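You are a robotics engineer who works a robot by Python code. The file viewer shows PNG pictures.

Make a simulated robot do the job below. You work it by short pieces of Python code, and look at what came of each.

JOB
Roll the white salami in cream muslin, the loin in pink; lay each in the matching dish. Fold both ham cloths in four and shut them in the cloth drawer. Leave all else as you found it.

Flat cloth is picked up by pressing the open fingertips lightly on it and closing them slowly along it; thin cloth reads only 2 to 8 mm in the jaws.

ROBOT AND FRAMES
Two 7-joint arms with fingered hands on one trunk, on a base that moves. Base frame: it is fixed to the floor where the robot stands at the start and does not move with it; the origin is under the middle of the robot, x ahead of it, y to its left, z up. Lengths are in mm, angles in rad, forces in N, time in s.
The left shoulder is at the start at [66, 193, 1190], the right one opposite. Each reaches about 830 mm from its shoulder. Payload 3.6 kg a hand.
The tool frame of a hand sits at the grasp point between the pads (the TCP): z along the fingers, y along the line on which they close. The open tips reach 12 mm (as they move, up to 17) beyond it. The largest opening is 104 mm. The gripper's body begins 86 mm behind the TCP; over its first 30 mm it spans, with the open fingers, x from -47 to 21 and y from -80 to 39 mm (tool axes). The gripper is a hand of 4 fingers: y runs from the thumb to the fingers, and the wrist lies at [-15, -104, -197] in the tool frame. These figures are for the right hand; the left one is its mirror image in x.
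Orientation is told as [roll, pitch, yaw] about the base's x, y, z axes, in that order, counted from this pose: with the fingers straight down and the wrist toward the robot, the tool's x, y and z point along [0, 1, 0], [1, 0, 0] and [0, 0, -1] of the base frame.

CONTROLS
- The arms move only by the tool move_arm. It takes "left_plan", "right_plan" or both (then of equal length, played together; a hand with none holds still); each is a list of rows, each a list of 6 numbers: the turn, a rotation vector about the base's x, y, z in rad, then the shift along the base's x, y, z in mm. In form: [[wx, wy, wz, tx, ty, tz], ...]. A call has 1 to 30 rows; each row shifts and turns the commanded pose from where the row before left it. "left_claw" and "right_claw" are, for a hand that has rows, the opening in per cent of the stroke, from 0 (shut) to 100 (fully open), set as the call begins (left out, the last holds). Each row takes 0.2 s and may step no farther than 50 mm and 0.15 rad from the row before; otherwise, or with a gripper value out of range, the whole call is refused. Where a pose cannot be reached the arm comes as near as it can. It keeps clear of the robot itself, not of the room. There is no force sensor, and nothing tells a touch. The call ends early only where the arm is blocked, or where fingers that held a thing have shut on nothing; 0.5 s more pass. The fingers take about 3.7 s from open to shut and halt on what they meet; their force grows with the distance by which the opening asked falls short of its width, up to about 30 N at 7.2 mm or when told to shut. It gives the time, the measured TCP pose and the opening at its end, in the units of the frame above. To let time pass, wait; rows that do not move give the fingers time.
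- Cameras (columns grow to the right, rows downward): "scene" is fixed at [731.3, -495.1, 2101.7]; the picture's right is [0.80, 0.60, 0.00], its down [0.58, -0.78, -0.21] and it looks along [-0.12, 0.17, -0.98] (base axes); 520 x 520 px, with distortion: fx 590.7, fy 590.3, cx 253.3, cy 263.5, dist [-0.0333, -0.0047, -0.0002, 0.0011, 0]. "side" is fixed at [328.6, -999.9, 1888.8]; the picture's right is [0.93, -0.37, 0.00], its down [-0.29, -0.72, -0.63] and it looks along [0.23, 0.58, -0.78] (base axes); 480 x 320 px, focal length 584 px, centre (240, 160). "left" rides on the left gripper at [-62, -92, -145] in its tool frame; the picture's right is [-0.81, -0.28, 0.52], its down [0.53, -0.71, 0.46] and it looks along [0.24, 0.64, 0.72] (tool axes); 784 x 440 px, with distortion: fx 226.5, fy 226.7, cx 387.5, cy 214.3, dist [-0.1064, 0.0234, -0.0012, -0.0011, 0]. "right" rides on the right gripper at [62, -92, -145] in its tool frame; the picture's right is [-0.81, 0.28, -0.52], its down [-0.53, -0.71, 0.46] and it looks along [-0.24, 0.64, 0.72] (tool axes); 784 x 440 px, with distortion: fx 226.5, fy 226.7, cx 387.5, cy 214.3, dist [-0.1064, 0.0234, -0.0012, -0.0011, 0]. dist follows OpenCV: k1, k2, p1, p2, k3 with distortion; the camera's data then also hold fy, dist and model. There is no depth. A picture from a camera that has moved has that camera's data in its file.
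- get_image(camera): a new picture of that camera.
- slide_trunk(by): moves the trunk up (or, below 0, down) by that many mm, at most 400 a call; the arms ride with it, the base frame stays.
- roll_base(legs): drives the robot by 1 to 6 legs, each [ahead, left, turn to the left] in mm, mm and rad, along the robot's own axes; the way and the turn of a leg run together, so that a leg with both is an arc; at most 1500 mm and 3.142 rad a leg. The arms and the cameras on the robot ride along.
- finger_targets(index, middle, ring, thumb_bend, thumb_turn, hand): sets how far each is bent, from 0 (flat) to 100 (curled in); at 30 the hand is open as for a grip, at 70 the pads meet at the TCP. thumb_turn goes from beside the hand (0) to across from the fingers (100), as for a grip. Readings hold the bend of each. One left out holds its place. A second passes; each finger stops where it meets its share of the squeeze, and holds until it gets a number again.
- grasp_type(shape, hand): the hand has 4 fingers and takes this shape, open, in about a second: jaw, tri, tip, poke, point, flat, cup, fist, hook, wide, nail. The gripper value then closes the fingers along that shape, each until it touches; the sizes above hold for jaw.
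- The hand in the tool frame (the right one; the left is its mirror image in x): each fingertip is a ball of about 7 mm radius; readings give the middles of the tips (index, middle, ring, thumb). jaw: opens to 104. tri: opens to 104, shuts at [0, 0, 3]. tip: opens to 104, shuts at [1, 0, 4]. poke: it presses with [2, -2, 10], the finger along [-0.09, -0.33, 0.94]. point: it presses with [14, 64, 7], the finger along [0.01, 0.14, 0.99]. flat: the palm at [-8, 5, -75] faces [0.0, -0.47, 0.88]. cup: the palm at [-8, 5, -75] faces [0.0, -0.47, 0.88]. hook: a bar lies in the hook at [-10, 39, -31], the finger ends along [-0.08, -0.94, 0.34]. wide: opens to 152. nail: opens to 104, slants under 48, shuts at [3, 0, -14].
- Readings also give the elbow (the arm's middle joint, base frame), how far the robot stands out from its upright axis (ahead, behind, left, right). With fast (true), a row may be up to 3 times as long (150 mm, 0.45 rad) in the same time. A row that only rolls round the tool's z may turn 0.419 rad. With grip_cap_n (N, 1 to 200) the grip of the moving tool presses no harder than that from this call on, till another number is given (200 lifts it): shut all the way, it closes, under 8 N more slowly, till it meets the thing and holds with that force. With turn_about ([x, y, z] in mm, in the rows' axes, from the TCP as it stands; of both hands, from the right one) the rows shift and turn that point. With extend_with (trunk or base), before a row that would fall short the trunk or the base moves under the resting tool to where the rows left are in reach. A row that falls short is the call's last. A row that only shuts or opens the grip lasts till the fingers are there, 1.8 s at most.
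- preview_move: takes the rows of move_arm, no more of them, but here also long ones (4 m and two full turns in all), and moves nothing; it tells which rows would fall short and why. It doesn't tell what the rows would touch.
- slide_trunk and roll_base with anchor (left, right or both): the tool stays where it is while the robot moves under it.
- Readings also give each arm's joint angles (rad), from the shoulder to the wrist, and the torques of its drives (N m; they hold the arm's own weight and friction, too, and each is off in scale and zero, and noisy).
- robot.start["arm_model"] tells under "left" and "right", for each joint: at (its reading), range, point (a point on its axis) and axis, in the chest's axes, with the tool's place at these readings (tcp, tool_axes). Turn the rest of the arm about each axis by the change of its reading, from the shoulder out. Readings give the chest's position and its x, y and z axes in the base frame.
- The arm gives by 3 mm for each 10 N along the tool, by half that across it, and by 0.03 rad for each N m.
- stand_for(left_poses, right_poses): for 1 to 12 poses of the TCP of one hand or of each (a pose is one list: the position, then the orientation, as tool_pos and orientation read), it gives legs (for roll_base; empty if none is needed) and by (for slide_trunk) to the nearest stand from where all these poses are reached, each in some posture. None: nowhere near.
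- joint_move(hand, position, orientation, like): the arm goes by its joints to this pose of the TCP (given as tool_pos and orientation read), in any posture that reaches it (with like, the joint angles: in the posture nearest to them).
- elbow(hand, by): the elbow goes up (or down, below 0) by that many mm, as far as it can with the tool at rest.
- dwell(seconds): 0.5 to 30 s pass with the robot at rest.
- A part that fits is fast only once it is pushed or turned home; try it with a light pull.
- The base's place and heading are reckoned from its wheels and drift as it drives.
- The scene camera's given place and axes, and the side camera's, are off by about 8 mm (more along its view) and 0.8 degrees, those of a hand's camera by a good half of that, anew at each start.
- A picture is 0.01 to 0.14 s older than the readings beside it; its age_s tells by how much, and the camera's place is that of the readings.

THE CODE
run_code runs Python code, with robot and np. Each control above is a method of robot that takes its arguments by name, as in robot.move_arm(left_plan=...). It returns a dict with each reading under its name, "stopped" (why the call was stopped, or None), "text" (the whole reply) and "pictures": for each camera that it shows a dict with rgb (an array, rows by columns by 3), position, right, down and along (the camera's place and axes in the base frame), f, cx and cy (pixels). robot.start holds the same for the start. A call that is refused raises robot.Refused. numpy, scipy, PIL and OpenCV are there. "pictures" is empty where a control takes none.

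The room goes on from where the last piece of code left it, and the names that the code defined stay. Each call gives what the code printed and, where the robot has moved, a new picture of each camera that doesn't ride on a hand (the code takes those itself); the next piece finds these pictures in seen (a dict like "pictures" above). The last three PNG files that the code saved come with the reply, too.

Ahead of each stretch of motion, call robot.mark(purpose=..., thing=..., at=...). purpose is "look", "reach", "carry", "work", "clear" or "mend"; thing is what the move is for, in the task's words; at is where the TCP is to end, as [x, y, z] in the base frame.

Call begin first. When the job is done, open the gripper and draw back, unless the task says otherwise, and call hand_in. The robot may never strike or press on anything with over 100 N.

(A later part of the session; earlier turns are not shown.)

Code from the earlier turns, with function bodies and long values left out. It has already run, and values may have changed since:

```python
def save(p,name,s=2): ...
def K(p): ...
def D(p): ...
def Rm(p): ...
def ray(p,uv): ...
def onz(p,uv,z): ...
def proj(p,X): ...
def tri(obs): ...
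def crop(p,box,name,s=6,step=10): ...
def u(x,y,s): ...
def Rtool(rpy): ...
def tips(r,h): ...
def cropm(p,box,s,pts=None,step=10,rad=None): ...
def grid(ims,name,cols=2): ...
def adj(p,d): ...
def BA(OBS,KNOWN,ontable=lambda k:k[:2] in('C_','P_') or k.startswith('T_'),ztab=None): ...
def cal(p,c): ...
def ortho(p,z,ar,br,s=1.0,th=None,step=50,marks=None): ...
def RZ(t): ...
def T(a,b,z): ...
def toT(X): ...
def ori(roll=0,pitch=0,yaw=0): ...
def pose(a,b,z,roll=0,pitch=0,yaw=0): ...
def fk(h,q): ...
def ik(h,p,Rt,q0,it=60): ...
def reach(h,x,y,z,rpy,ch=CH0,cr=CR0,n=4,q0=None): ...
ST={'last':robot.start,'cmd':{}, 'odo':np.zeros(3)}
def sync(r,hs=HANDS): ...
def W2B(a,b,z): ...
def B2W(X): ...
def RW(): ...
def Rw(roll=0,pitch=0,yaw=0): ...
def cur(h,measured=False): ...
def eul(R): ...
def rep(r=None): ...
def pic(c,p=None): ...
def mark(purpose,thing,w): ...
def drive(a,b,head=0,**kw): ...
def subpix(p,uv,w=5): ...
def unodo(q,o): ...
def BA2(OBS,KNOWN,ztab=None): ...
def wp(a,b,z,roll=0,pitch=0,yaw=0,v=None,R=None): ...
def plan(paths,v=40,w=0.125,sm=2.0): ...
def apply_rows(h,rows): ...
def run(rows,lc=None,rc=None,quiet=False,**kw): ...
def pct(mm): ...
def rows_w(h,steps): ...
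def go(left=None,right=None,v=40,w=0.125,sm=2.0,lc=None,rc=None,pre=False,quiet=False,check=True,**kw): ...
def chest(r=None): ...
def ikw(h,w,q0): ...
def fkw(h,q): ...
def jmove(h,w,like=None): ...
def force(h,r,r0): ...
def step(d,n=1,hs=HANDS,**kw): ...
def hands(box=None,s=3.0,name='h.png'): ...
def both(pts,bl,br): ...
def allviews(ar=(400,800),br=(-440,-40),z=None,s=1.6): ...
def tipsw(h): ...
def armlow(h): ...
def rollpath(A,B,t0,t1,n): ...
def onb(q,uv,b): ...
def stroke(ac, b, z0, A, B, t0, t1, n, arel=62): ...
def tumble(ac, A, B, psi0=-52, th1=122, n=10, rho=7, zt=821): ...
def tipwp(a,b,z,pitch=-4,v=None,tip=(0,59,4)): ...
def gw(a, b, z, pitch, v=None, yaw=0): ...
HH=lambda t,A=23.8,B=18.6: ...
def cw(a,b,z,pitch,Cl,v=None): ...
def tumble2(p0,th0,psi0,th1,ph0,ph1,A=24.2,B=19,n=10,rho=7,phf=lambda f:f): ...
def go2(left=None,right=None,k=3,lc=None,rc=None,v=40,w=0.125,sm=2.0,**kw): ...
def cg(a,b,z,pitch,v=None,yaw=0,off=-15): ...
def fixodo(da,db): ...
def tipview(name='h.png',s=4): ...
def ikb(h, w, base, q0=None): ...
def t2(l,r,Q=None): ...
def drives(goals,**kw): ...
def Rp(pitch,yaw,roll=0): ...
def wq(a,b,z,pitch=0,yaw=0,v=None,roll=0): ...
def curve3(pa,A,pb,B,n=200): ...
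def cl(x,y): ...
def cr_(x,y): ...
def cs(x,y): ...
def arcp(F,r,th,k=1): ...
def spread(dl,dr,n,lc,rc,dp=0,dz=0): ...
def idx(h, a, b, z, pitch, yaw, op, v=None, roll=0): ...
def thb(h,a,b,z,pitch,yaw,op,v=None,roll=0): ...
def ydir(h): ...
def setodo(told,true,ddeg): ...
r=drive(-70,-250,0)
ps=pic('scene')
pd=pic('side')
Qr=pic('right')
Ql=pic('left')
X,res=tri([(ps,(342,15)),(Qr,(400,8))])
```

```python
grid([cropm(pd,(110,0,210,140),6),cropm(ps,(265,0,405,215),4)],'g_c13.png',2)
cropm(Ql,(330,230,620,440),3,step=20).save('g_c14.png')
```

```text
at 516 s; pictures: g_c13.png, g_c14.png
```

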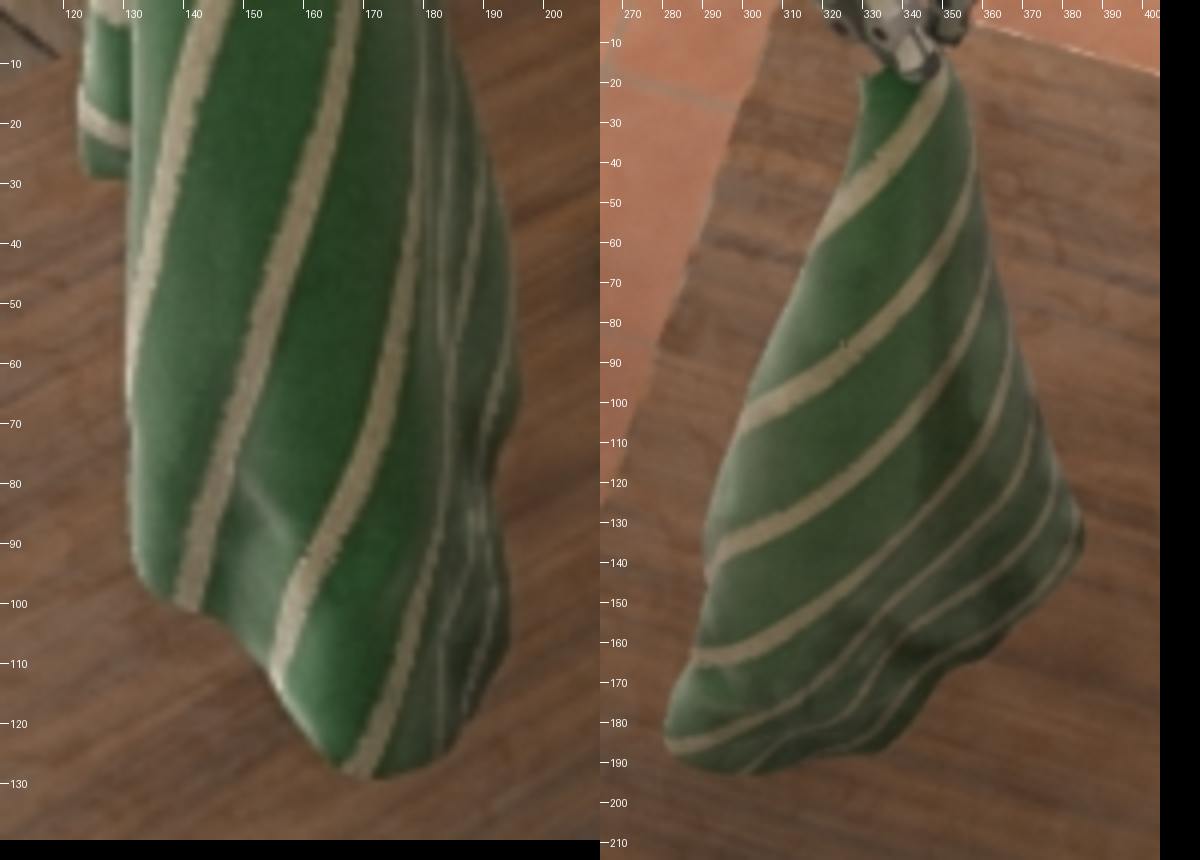

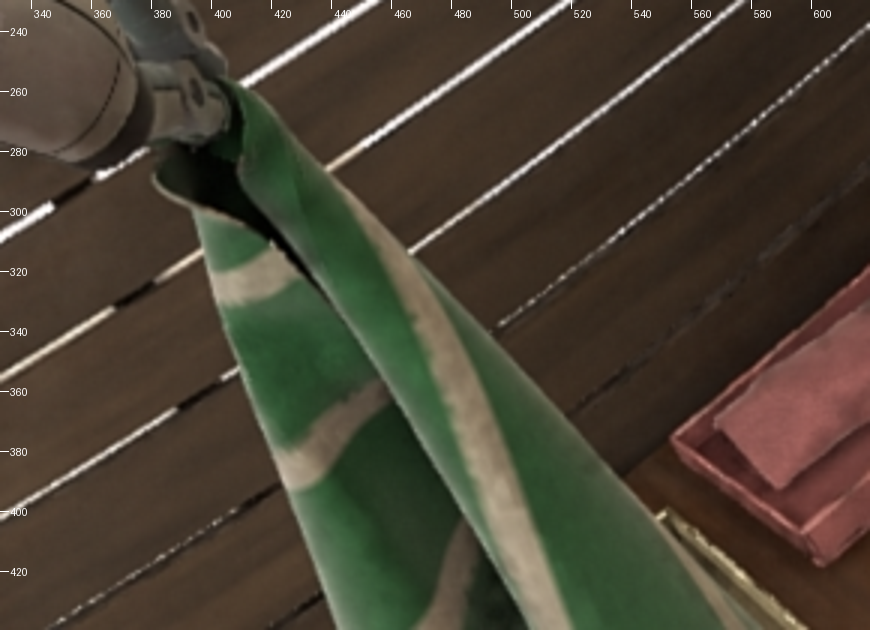

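```python
q0=ST['last']['left_joint angles']
for (a,b,z,p,y) in [(440,-150,1430,-70,20),(440,-150,1430,-70,35),(440,-150,1430,-80,45),(460,-100,1430,-70,45),(460,-200,1430,-75,40),(460,-250,1430,-75,30),(720,-150,1080,-30,30),(720,-150,1080,-45,20)]:
    q,ep,er=ikw('left',wp(a,b,z,0,p,y),q0)
    print((a,b,z,p,y),np.round(q,2),round(ep,1),round(er,3),fkw('left',q)[2][3].round())
q0=ST['last']['right_joint angles']
for (a,b,y) in [(500,-200,0),(500,-200,-20),(500,-200,-40),(500,-150,-10),(500,-300,-40),(500,-100,0)]:
    q,ep,er=ikw('right',wp(a,b,830,0,0,y),[1.2,1.0,-1.0,1.9,1.0,-0.9,0.6])
    print((a,b,y),np.round(q,2),round(ep,1),round(er,3),fkw('right',q)[2][3].round())
print(q0)
go(left=[wp(450,-150,1430,0,-72,38)],pre=True)
go(right=[wp(400,-360,960,0,-30,20),wp(500,-200,835,0,0,-15)],pre=True)
```

```text
(440, -150, 1430, -70, 20) [ 2.1  0.4 -0.9  2.1 -0.1 -2.   0.8] 0.2 0.0 [ 288.   26. 1245.]
(440, -150, 1430, -70, 35) [ 1.9  0.  -0.7  1.9 -0.8 -1.9  0.4] 0.0 0.0 [ 304.  -78. 1185.]
(440, -150, 1430, -80, 45) [ 2.   0.1 -0.9  1.9 -0.9 -1.9  0.5] 0.0 0.0 [ 305.  -54. 1195.]
(460, -100, 1430, -70, 45) [ 2.   0.1 -0.8  1.8 -0.8 -1.9  0.5] 0.1 0.0 [ 304.  -40. 1196.]
(460, -200, 1430, -75, 40) [ 2.  -0.  -0.9  1.7 -0.8 -2.   0.6] 0.0 0.0 [ 303.  -94. 1212.]
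(460, -250, 1430, -75, 30) [ 2.1 -0.1 -1.   1.7 -0.7 -1.9  0.7] 0.0 0.0 [ 300. -105. 1223.]
(720, -150, 1080, -30, 30) [ 1.9 -0.  -1.1  0.7 -0.  -1.3  1.2] 0.1 0.0 [ 302.  -87. 1156.]
(720, -150, 1080, -45, 20) [ 1.7  0.2 -1.   1.1 -0.3 -1.1  1.3] 0.2 0.0 [ 289.  -33. 1098.]
(500, -200, 0) [ 1.4  0.1 -1.2  1.4  0.3 -1.4  1.1] 0.2 0.0 [ 245. -462. 1012.]
(500, -200, -20) [ 1.4  0.  -1.2  1.3  0.2 -1.6  1.4] 0.0 0.0 [ 245. -424. 1011.]
(500, -200, -40) [ 1.4 -0.1 -1.1  1.1  0.1 -1.7  1.6] 0.0 0.0 [ 243. -381. 1020.]
(500, -150, -10) [ 1.4 -0.1 -1.2  1.2  0.2 -1.5  1.3] 0.1 0.0 [ 247. -396. 1020.]
(500, -300, -40) [ 1.3  0.2 -1.1  1.4  0.2 -1.8  1.6] 0.1 0.0 [ 237. -475. 1002.]
(500, -100, 0) [ 1.4 -0.2 -1.2  1.1  0.3 -1.3  1.2] 0.2 0.0 [ 246. -363. 1032.]
[0.396, 0.796, 0.216, 1.874, 2.171, -0.984, -0.965]
11 rows: every row is in reach
15 rows: every row is in reach
at 520 s; pictures: scene, side
```

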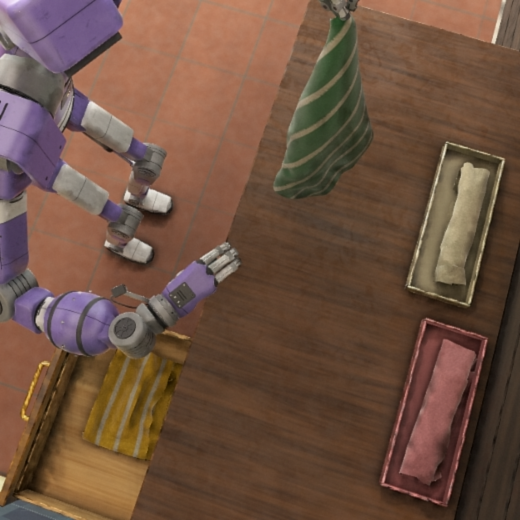

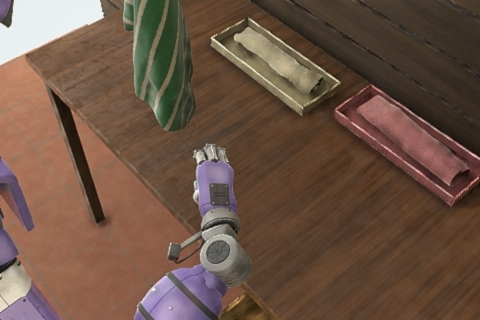

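```python
mark('carry','green ham cloth',(440,-170,1430))
r=go(left=[wp(440,-170,1430,0,-70,38)],right=[wp(340,-350,990,0,-45,18)],w=0.09,sm=3)
print(r['left_joint angles'],r['right_joint angles'])
ps=pic('scene');pd=pic('side');Qr=pic('right');Ql=pic('left')
print(toT(Qr['position']))
cropm(Qr,(160,0,480,360),3,step=20).save('g_c15.png')
grid([cropm(pd,(90,0,210,140),5),cropm(ps,(235,0,405,215),4)],'g_c16.png',2)
```

```text
15 rows: right hand would fall short: row 11, 12, 13, 14 (row 11: joint 4 at its end (1 is at the shoulder); short by 11.0 mm and 0.052 rad; the last pose is in reach with the trunk moved by 50.0 mm; with extend_with the robot looks for a place from which the rows are in reach)
Traceback (most recent call last):
  File "code177", line 2, in <module>
    r=go(left=[wp(440,-170,1430,0,-70,38)],right=[wp(340,-350,990,0,-45,18)],w=0.09,sm=3)
  File "code19", line 18, in go
    if 'every row is in reach' not in txt: print(N,'rows:',txt);raise RuntimeError('preview says short; nothing moved')
                                                                ^^^^^^^^^^^^^^^^^^^^^^^^^^^^^^^^^^^^^^^^^^^^^^^^^^^^^^^
RuntimeError: preview says short; nothing moved
at 521 s; pictures: scene, side
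```

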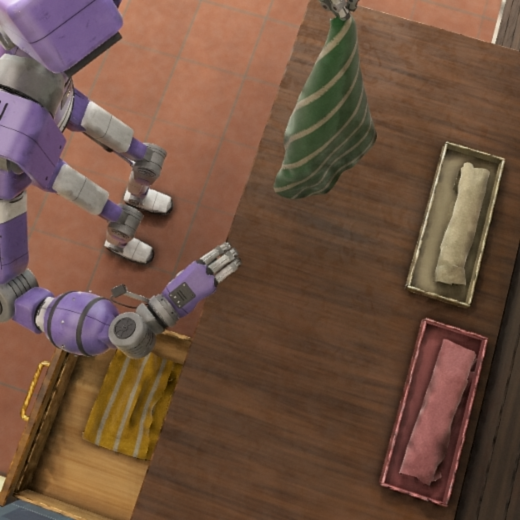

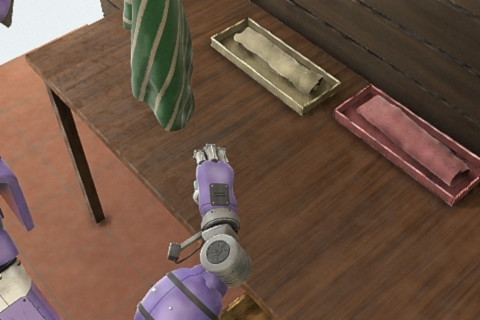

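```python
r=go(left=[wp(440,-170,1430,0,-70,38)],right=[wp(395,-365,965,0,-35,22)],w=0.09,sm=3)
print(r['left_joint angles'],r['right_joint angles'])
ps=pic('scene');pd=pic('side');Qr=pic('right');Ql=pic('left')
print(toT(Qr['position']))
cropm(Qr,(100,0,480,360),3,step=20).save('g_c17.png')
grid([cropm(pd,(90,0,210,140),5),cropm(ps,(235,0,405,215),4)],'g_c18.png',2)
```

```text
left [ 439.9 -170.  1429.8] [ -0.1 -70.   37.9] err [-0.1  0.  -0.2] [-0.  -0.  -0.2] open 0.0 bend [69.0, 71.0, 72.0, 70.0, 100.0] elbow [ 303.  -83. 1207.]
right [ 394.7 -365.5  964.3] [  0.4 -35.   21.9] err [-0.3 -0.5 -0.7] [0.3 0.1 0.1] open 37.8 bend [56.0, 56.0, 56.0, 55.0, 100.0] elbow [   7. -586.  914.]
t 528.1 base [ -71.6 -252.2] -0.3 chest [ -27.3 -252.7 1202.4] tilt 24.3
[2.004, 0.0, -0.834, 1.848, -0.763, -2.011, 0.459] [0.417, 0.487, -0.206, 2.445, 0.319, -0.977, 0.237]
[ 237.  -369.7 1026.2]
at 529 s; pictures: scene, side, g_c17.png, g_c18.png
```

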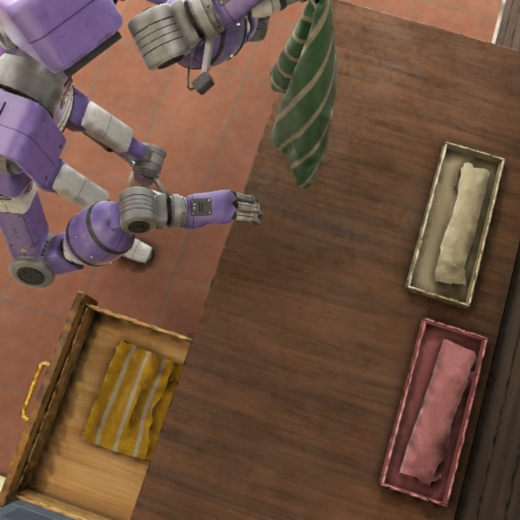

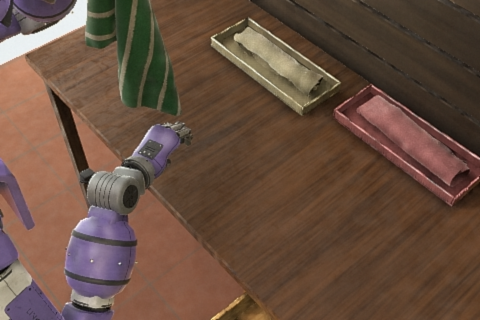

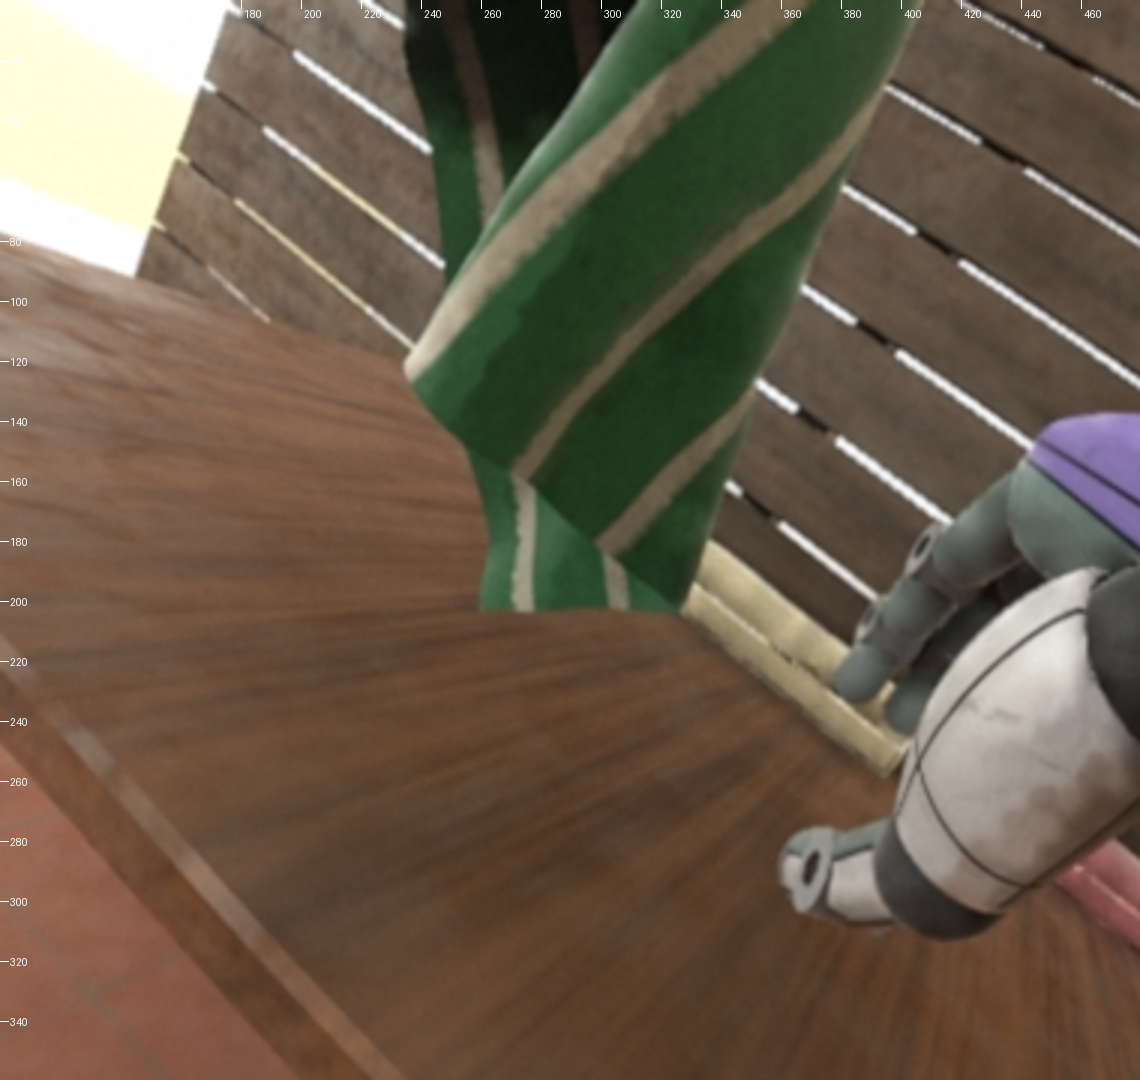

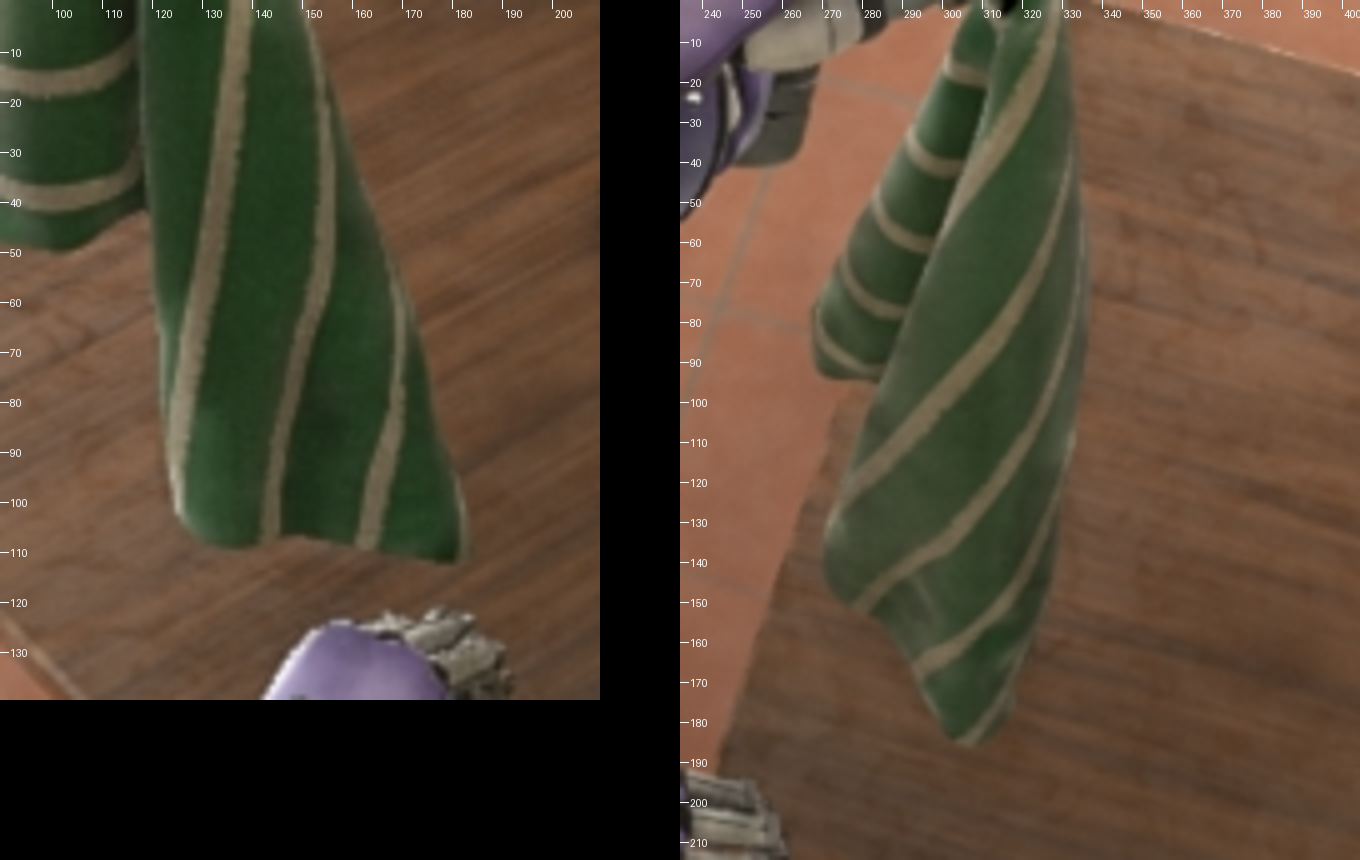

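```python
for nm,ur,ud,us in [('s1',(236,124),(125,102),(271,133)),('s2',(273,159),(143,108),(279,151)),('s3',(301,183),(163,109),(294,168)),('s4',(326,203),(182,111),(305,185))]:
    X,res=tri([(pd,ud),(Qr,ur),(ps,us)]);print(nm,toT(X).round(),res)
X,res=tri([(pd,(118,42)),(ps,(285,94))]);print('G4 side',toT(X).round(),res)
for z in (830,850,870): print('G3',z,toT(onz(Qr,(260,202),z)).round())
cropm(Qr,(200,80,340,220),7,step=10).save('g_c19.png')
cropm(Ql,(300,200,620,440),3,step=20).save('g_c20.png')
```

```text
s1 [ 395. -192.  968.] [3.6, 0.2, 3.5]
s2 [ 421. -221.  955.] [3.3, 1.0, 4.2]
s3 [ 461. -239.  939.] [3.2, 1.0, 2.3]
s4 [ 494. -264.  928.] [3.1, 0.8, 2.4]
G4 side [ 414. -177. 1117.] [4.0, 4.0]
G3 830 [ 550. -137.  830.]
G3 850 [ 518. -161.  850.]
G3 870 [ 486. -184.  870.]
at 529 s; pictures: g_c19.png, g_c20.png
```

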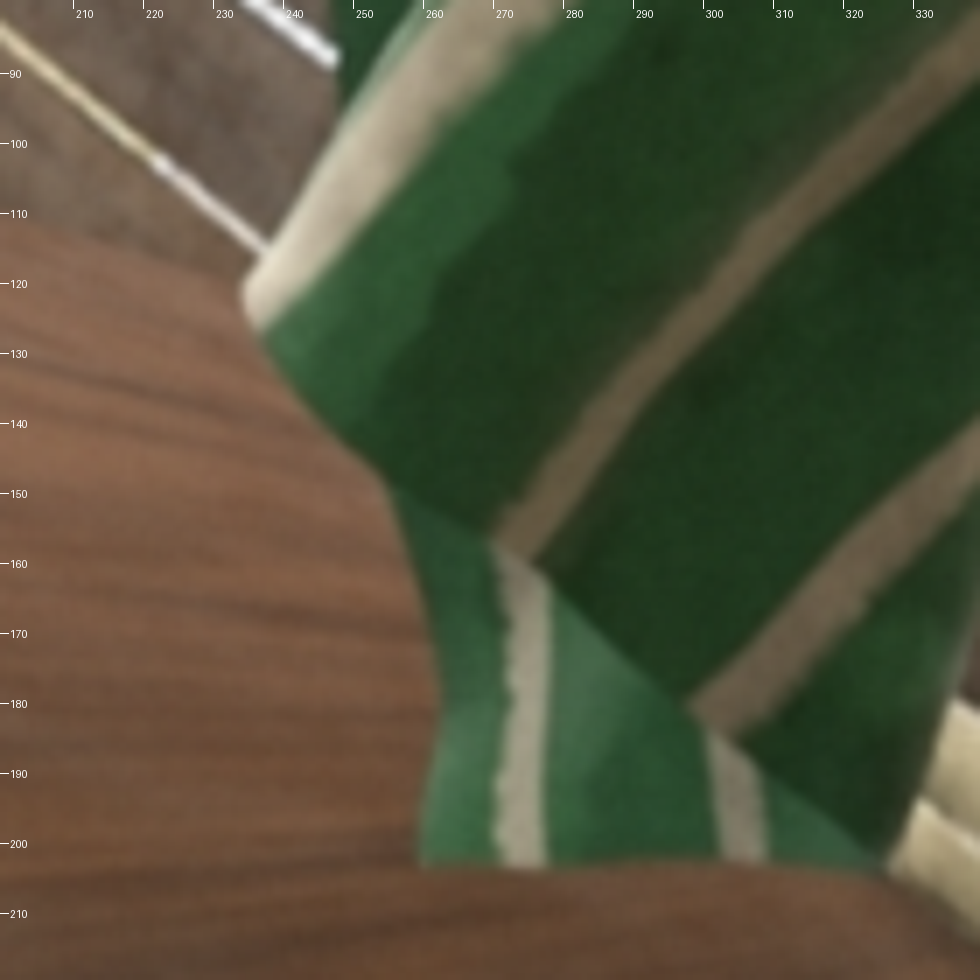

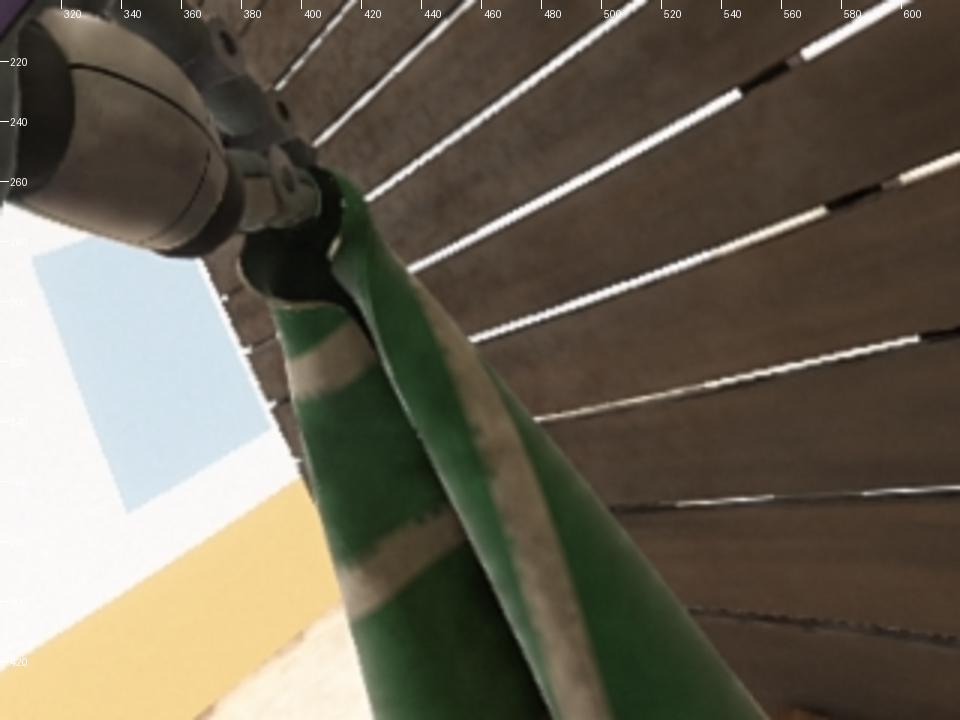

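```python
q0=np.array([2.119,0.482,-0.661,1.874,0.668,-1.381,0.712])
for (a,b,z,p,y) in [(480,-230,1430,-70,-60),(480,-230,1430,-70,-90),(480,-250,1430,-70,-110),(450,-250,1430,-70,-125),(420,-280,1420,-75,-135),(480,-300,1420,-75,-115),(520,-250,1420,-75,-115),(400,-20,1080,-50,-100),(420,20,1050,-40,-70)]:
    q,ep,er=ikw('left',wp(a,b,z,0,p,y),q0)
    if ep<2:q0=q
    print((a,b,z,p,y),np.round(q,2),round(ep,1),round(er,3),fkw('left',q)[2][3].round(),fkw('left',q)[2][5].round())
go(left=[wp(480,-210,1430,0,-70,-40),wp(480,-260,1425,0,-75,-120)],pre=True)
```

```text
(480, -230, 1430, -70, -60) [ 1.8  0.6 -0.6  1.7  1.6 -0.6 -0.1] 0.1 0.0 [ 261.   98. 1170.] [ 382.  -31. 1399.]
(480, -230, 1430, -70, -90) [ 1.9  0.3 -0.4  1.1  2.2 -1.2 -0.8] 0.1 0.0 [ 293.   27. 1195.] [ 495.   -9. 1399.]
(480, -250, 1430, -70, -110) [ 2.2  0.1 -0.4  0.4  2.4 -1.7 -1. ] 13.2 0.011 [ 293.  -43. 1276.] [ 557.  -46. 1395.]
(450, -250, 1430, -70, -125) [ 2.1  0.1 -0.3  0.5  2.5 -1.8 -0.9] 28.4 0.016 [ 298.  -53. 1259.] [ 556.  -71. 1388.]
(420, -280, 1420, -75, -135) [ 2.1 -0.1 -0.3  0.5  2.6 -1.8 -0.9] 17.8 0.023 [ 300.  -85. 1244.] [ 560. -130. 1362.]
(480, -300, 1420, -75, -115) [ 2.1  0.  -0.4  0.5  2.5 -1.6 -1. ] 18.4 0.01 [ 300.  -70. 1246.] [ 562. -106. 1363.]
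(520, -250, 1420, -75, -115) [ 2.1  0.1 -0.3  0.5  2.5 -1.6 -1. ] 51.9 0.029 [ 301.  -44. 1240.] [ 567.  -54. 1354.]
(400, -20, 1080, -50, -100) [ 1.2  0.8 -0.2  1.2  2.4 -1.8 -1.2] 0.2 0.0 [ 177.  148. 1050.] [ 452.  192. 1127.]
(420, 20, 1050, -40, -70) [ 0.9  1.  -0.1  1.6  2.2 -1.3 -1.1] 0.0 0.0 [  86.  203. 1052.] [ 363.  219. 1134.]
25 rows: left hand would fall short: row 23, 24 (row 23: the arm is stretched; short by 3.0 mm and 0.052 rad; no clear posture reaches the last pose from here; it does with the base 100.0 mm ahead and 0.0 to the left; it does with the tool turned by [-0.017, -0.14, 0.506] rad about the base axes; with extend_with the robot looks for a place from which the rows are in reach)
at 530 s; pictures: scene, side
```

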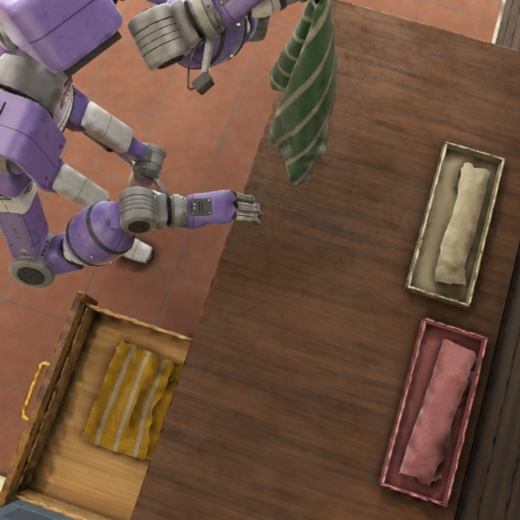

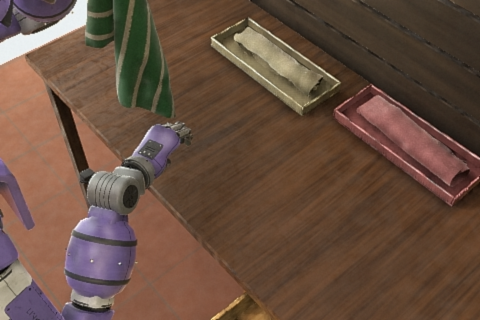

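```python
mark('carry','green ham cloth',(535,170,1420))
r=go(left=[wp(535,170,1420,0,-62,22)],right=[wp(420,-540,960,0,-30,45)],v=40,w=0.1,sm=6)
print(r['left_joint angles'],r['right_joint angles'])
ps=pic('scene');pd=pic('side');Qr=pic('right');Ql=pic('left')
print(toT(Qr['position']))
cropm(Qr,(260,0,440,260),4,step=20).save('g_c21.png')
grid([cropm(pd,(40,0,200,100),4),cropm(ps,(300,0,440,120),4)],'g_c22.png',2)
```

```text
left [ 535.   170.8 1419.2] [  0.3 -62.   22. ] err [ 0.   0.8 -0.8] [0.1 0.1 0.3] open 0.0 bend [69.0, 71.0, 72.0, 70.0, 100.0] elbow [ 240.  125. 1143.]
right [ 420.1 -541.2  959.4] [  0.  -30.1  45. ] err [ 0.1 -1.2 -0.6] [ 0.1 -0.1  0. ] open 37.8 bend [56.0, 56.0, 56.0, 55.0, 100.0] elbow [  11. -725. 1053.]
t 533.4 base [ -71.6 -252.2] -0.3 chest [ -27.1 -252.5 1201.8] tilt 24.3
[1.71, 0.644, -0.056, 1.74, 0.175, -1.279, 0.222] [0.405, 1.105, 0.058, 1.857, 1.908, -0.759, -0.866]
[ 280.2 -601.  1033.2]
at 535 s; pictures: scene, side, g_c21.png, g_c22.png
```

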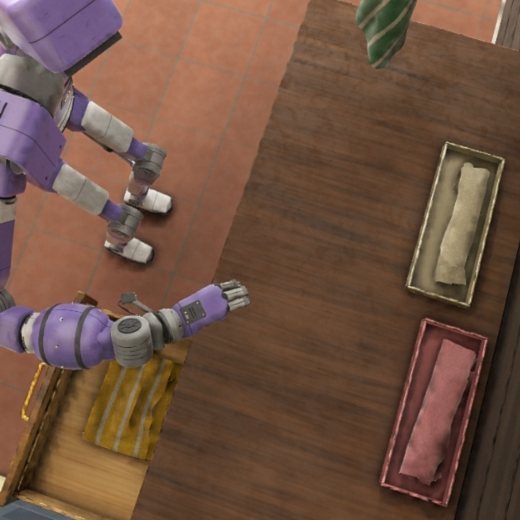

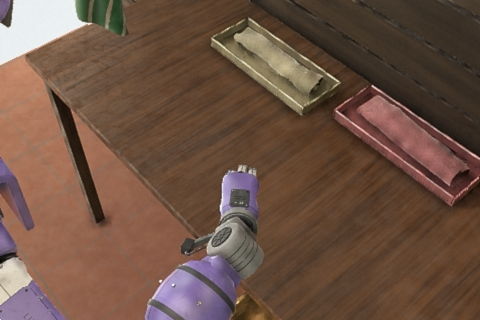

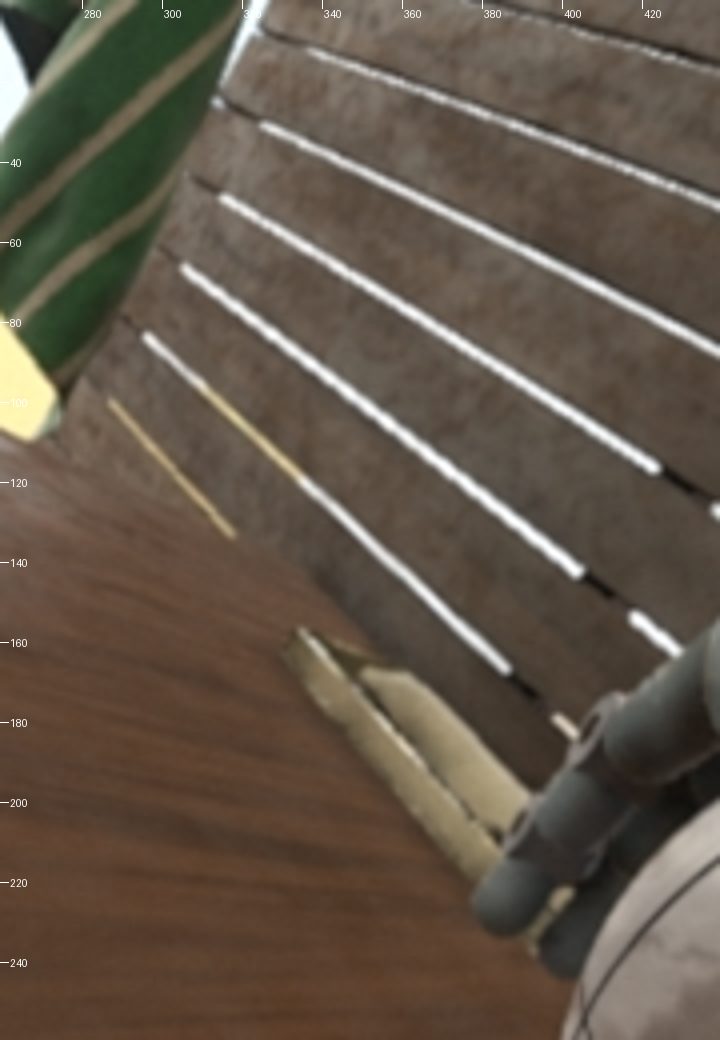

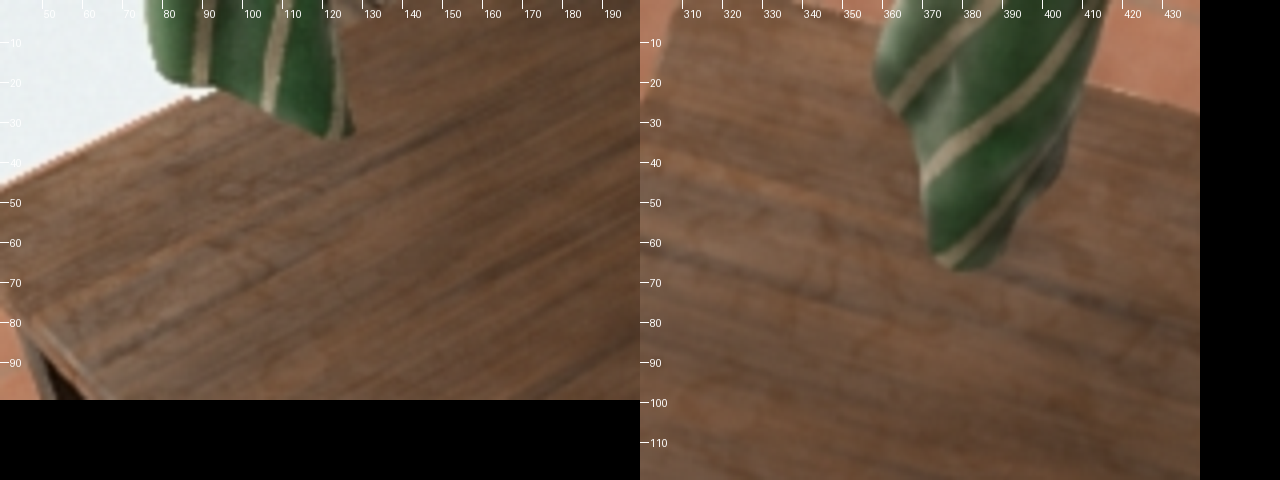

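```python
Pn=[]
for nm,ud,us in [('s2',(89,21),(363,26)),('s3',(106,27),(370,45)),('s4',(124,34),(374,65))]:
    X,res=tri([(pd,ud),(ps,us)]);print(nm,toT(X).round(),res);Pn.append(toT(X))
d_=Pn[2]-Pn[0];print(np.degrees(np.arctan2(d_[1],d_[0])))
L_=[wp(535,160,1385,0,-62,22,v=25),wp(542,-10,1230,0,-55,15,v=28),wp(545,-150,1090,0,-45,-15,v=30)]
go(left=L_,pre=True)
go(left=L_+[wp(545,-300,930,0,-35,-60),wp(545,-385,850,0,-30,-80)],pre=True)
```

```text
s2 [506. 139. 939.] [1.1, 1.1]
s3 [534. 107. 924.] [1.0, 1.0]
s4 [557.  64. 916.] [1.1, 1.1]
-55.499848081613585
19 rows: every row is in reach
28 rows: every row is in reach
at 535 s; pictures: scene, side
```

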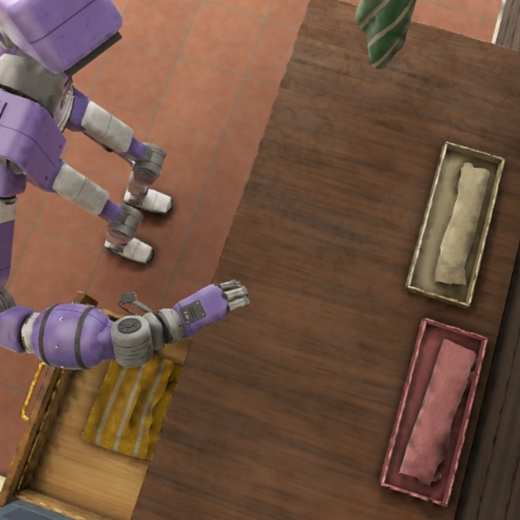

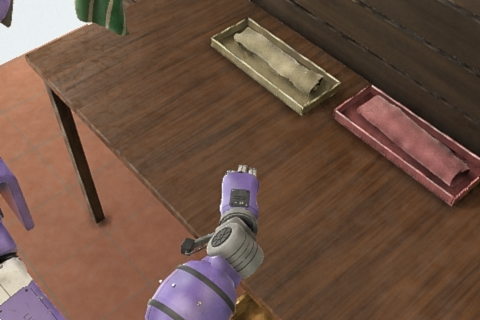

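```python
mark('work','green ham cloth',(545,-150,1090))
r=go(left=L_)
ps=pic('scene');pd=pic('side');Qr=pic('right');Ql=pic('left')
grid([cropm(pd,(40,0,240,150),4),cropm(ps,(270,0,470,200),4)],'g_c23.png',2)
cropm(Qr,(180,0,440,260),4,step=20).save('g_c24.png')
cropm(Ql,(0,0,784,440),1.6,step=50).save('g_c25.png')
```

```text
left [ 544.5 -149.4 1088.9] [ -0.  -44.9 -14.9] err [-0.5  0.6 -1.1] [0.  0.1 0.1] open 0.0 bend [68.0, 71.0, 72.0, 70.0, 100.0] elbow [173.  53. 962.]
right [ 420.  -540.9  959.3] [ -0.  -30.1  44.9] err [ 0.  -0.9 -0.7] [ 0.1 -0.1 -0.1] open 37.8 bend [56.0, 56.0, 56.0, 55.0, 100.0] elbow [  11. -725. 1053.]
t 539.2 base [ -71.6 -252.2] -0.3 chest [ -27.1 -252.6 1201.2] tilt 24.4
at 540 s; pictures: scene, side, g_c23.png, g_c24.png, g_c25.png
```

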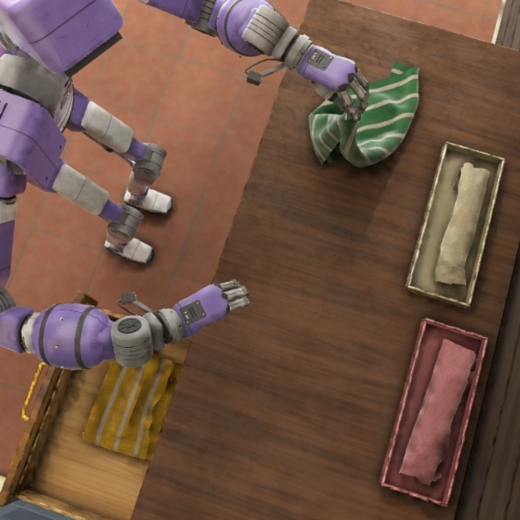

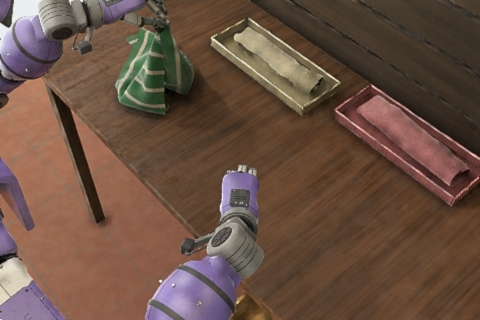

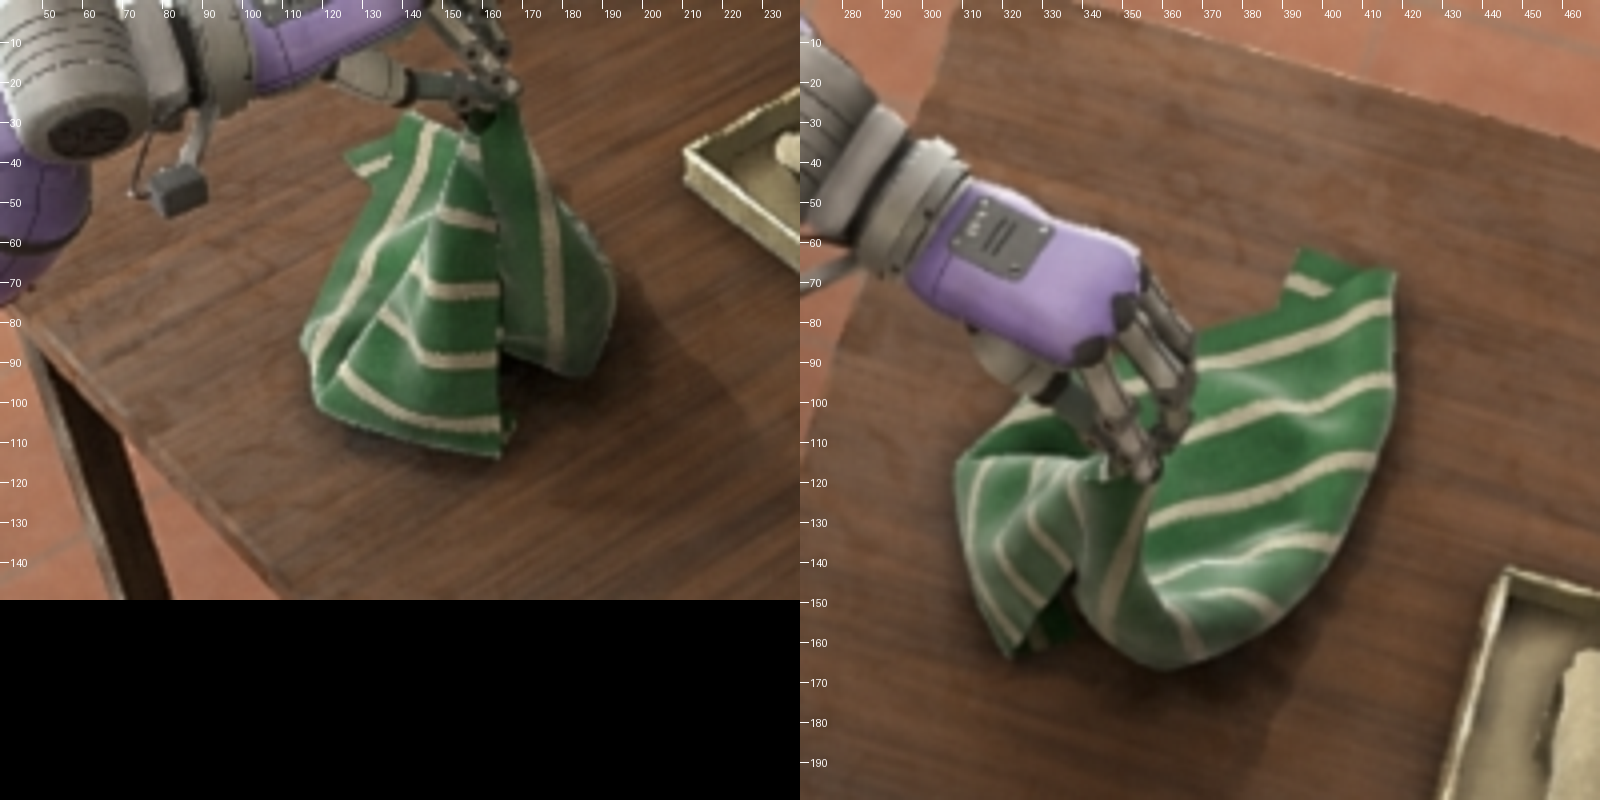

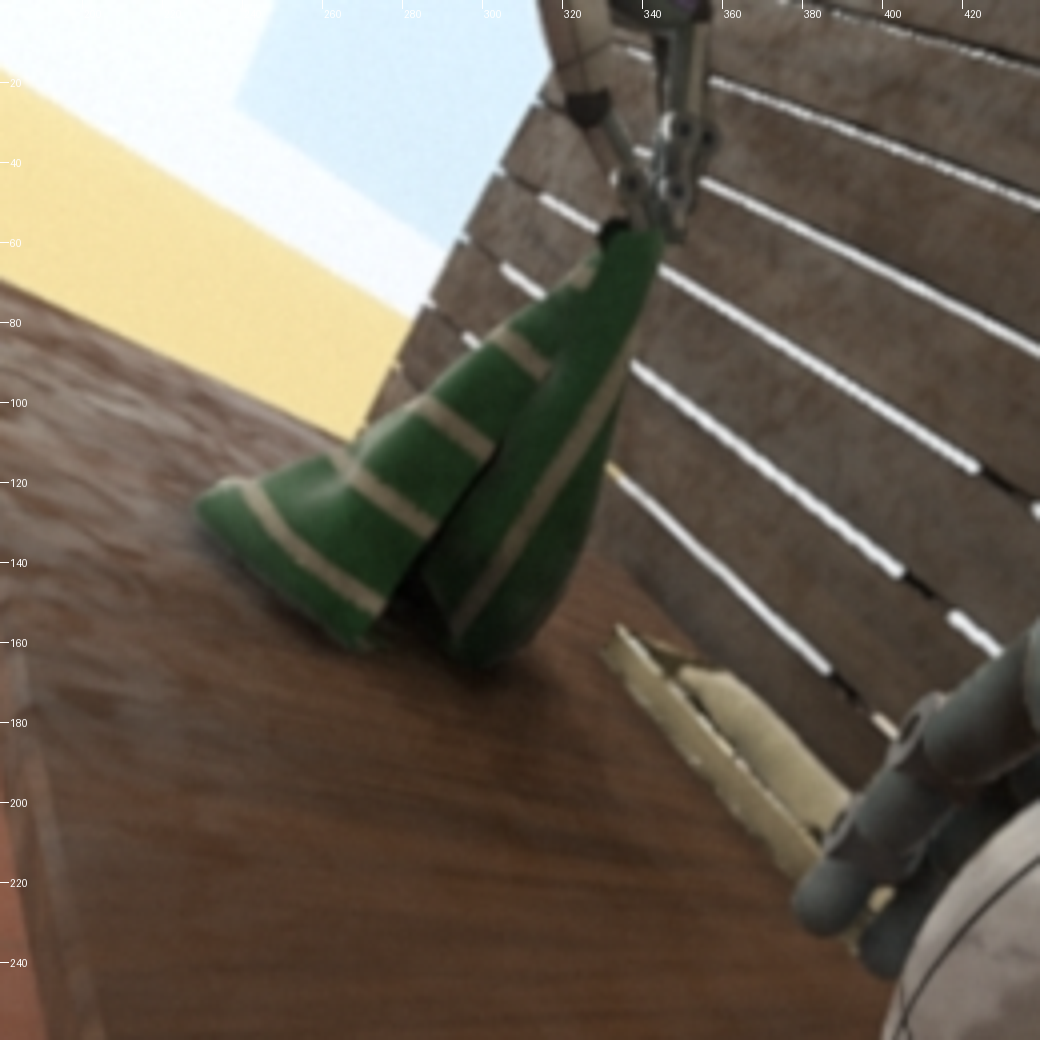

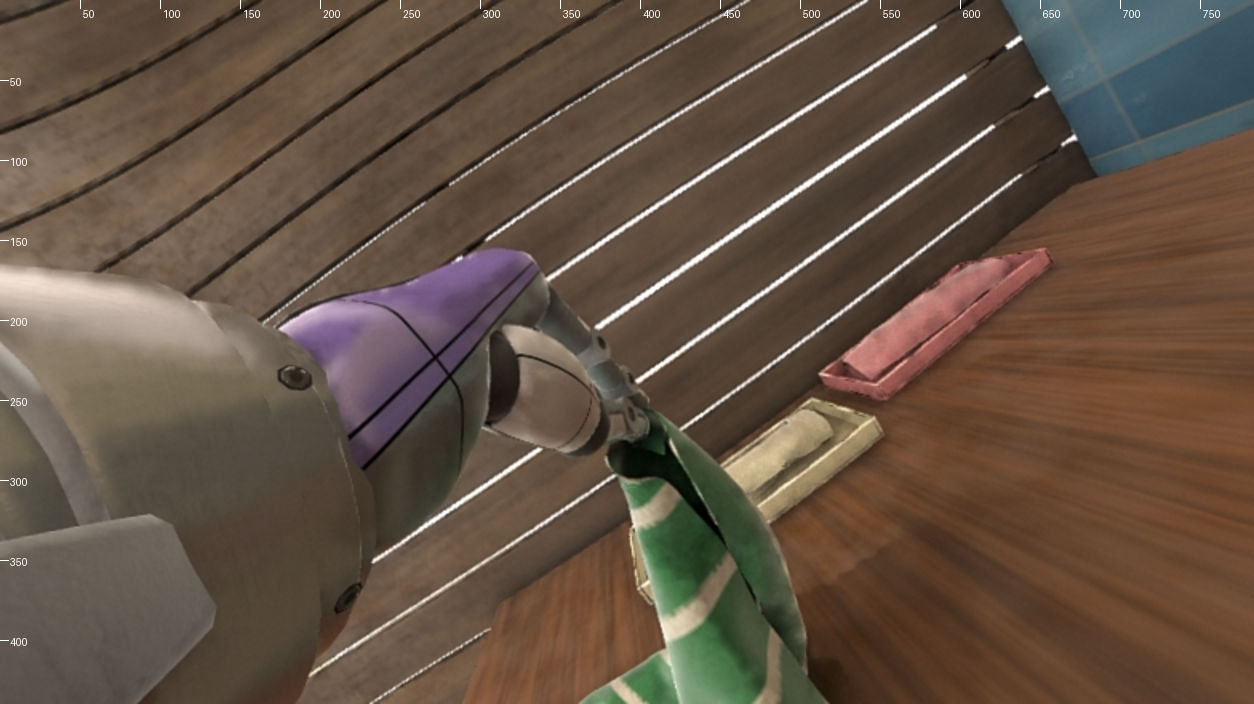

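```python
grid([ortho(ps,825,(370,700),(-220,200),2.2,step=50),ortho(pd,825,(370,700),(-220,200),2.2,step=50)],'g_o26.png',2)
grid([cropm(pd,(105,20,200,125),8),cropm(ps,(300,55,425,175),7)],'g_c27.png',2)
for nm,ud,us in [('tailcorner',(125,38),(394,61)),('topcorner',(142,27),(418,67)),('nearhem',(164,114),(321,164)),('behind',(168,106),(337,161))]:
    X,res=tri([(pd,ud),(ps,us)]);print(nm,toT(X).round(),res)
```

```text
tailcorner [602. 147. 828.] [0.1, 0.1]
topcorner [660. 144. 839.] [0.7, 0.7]
nearhem [ 509. -163.  828.] [0.2, 0.2]
behind [ 542. -137.  813.] [1.9, 1.9]
at 540 s; pictures: g_o26.png, g_c27.png
```

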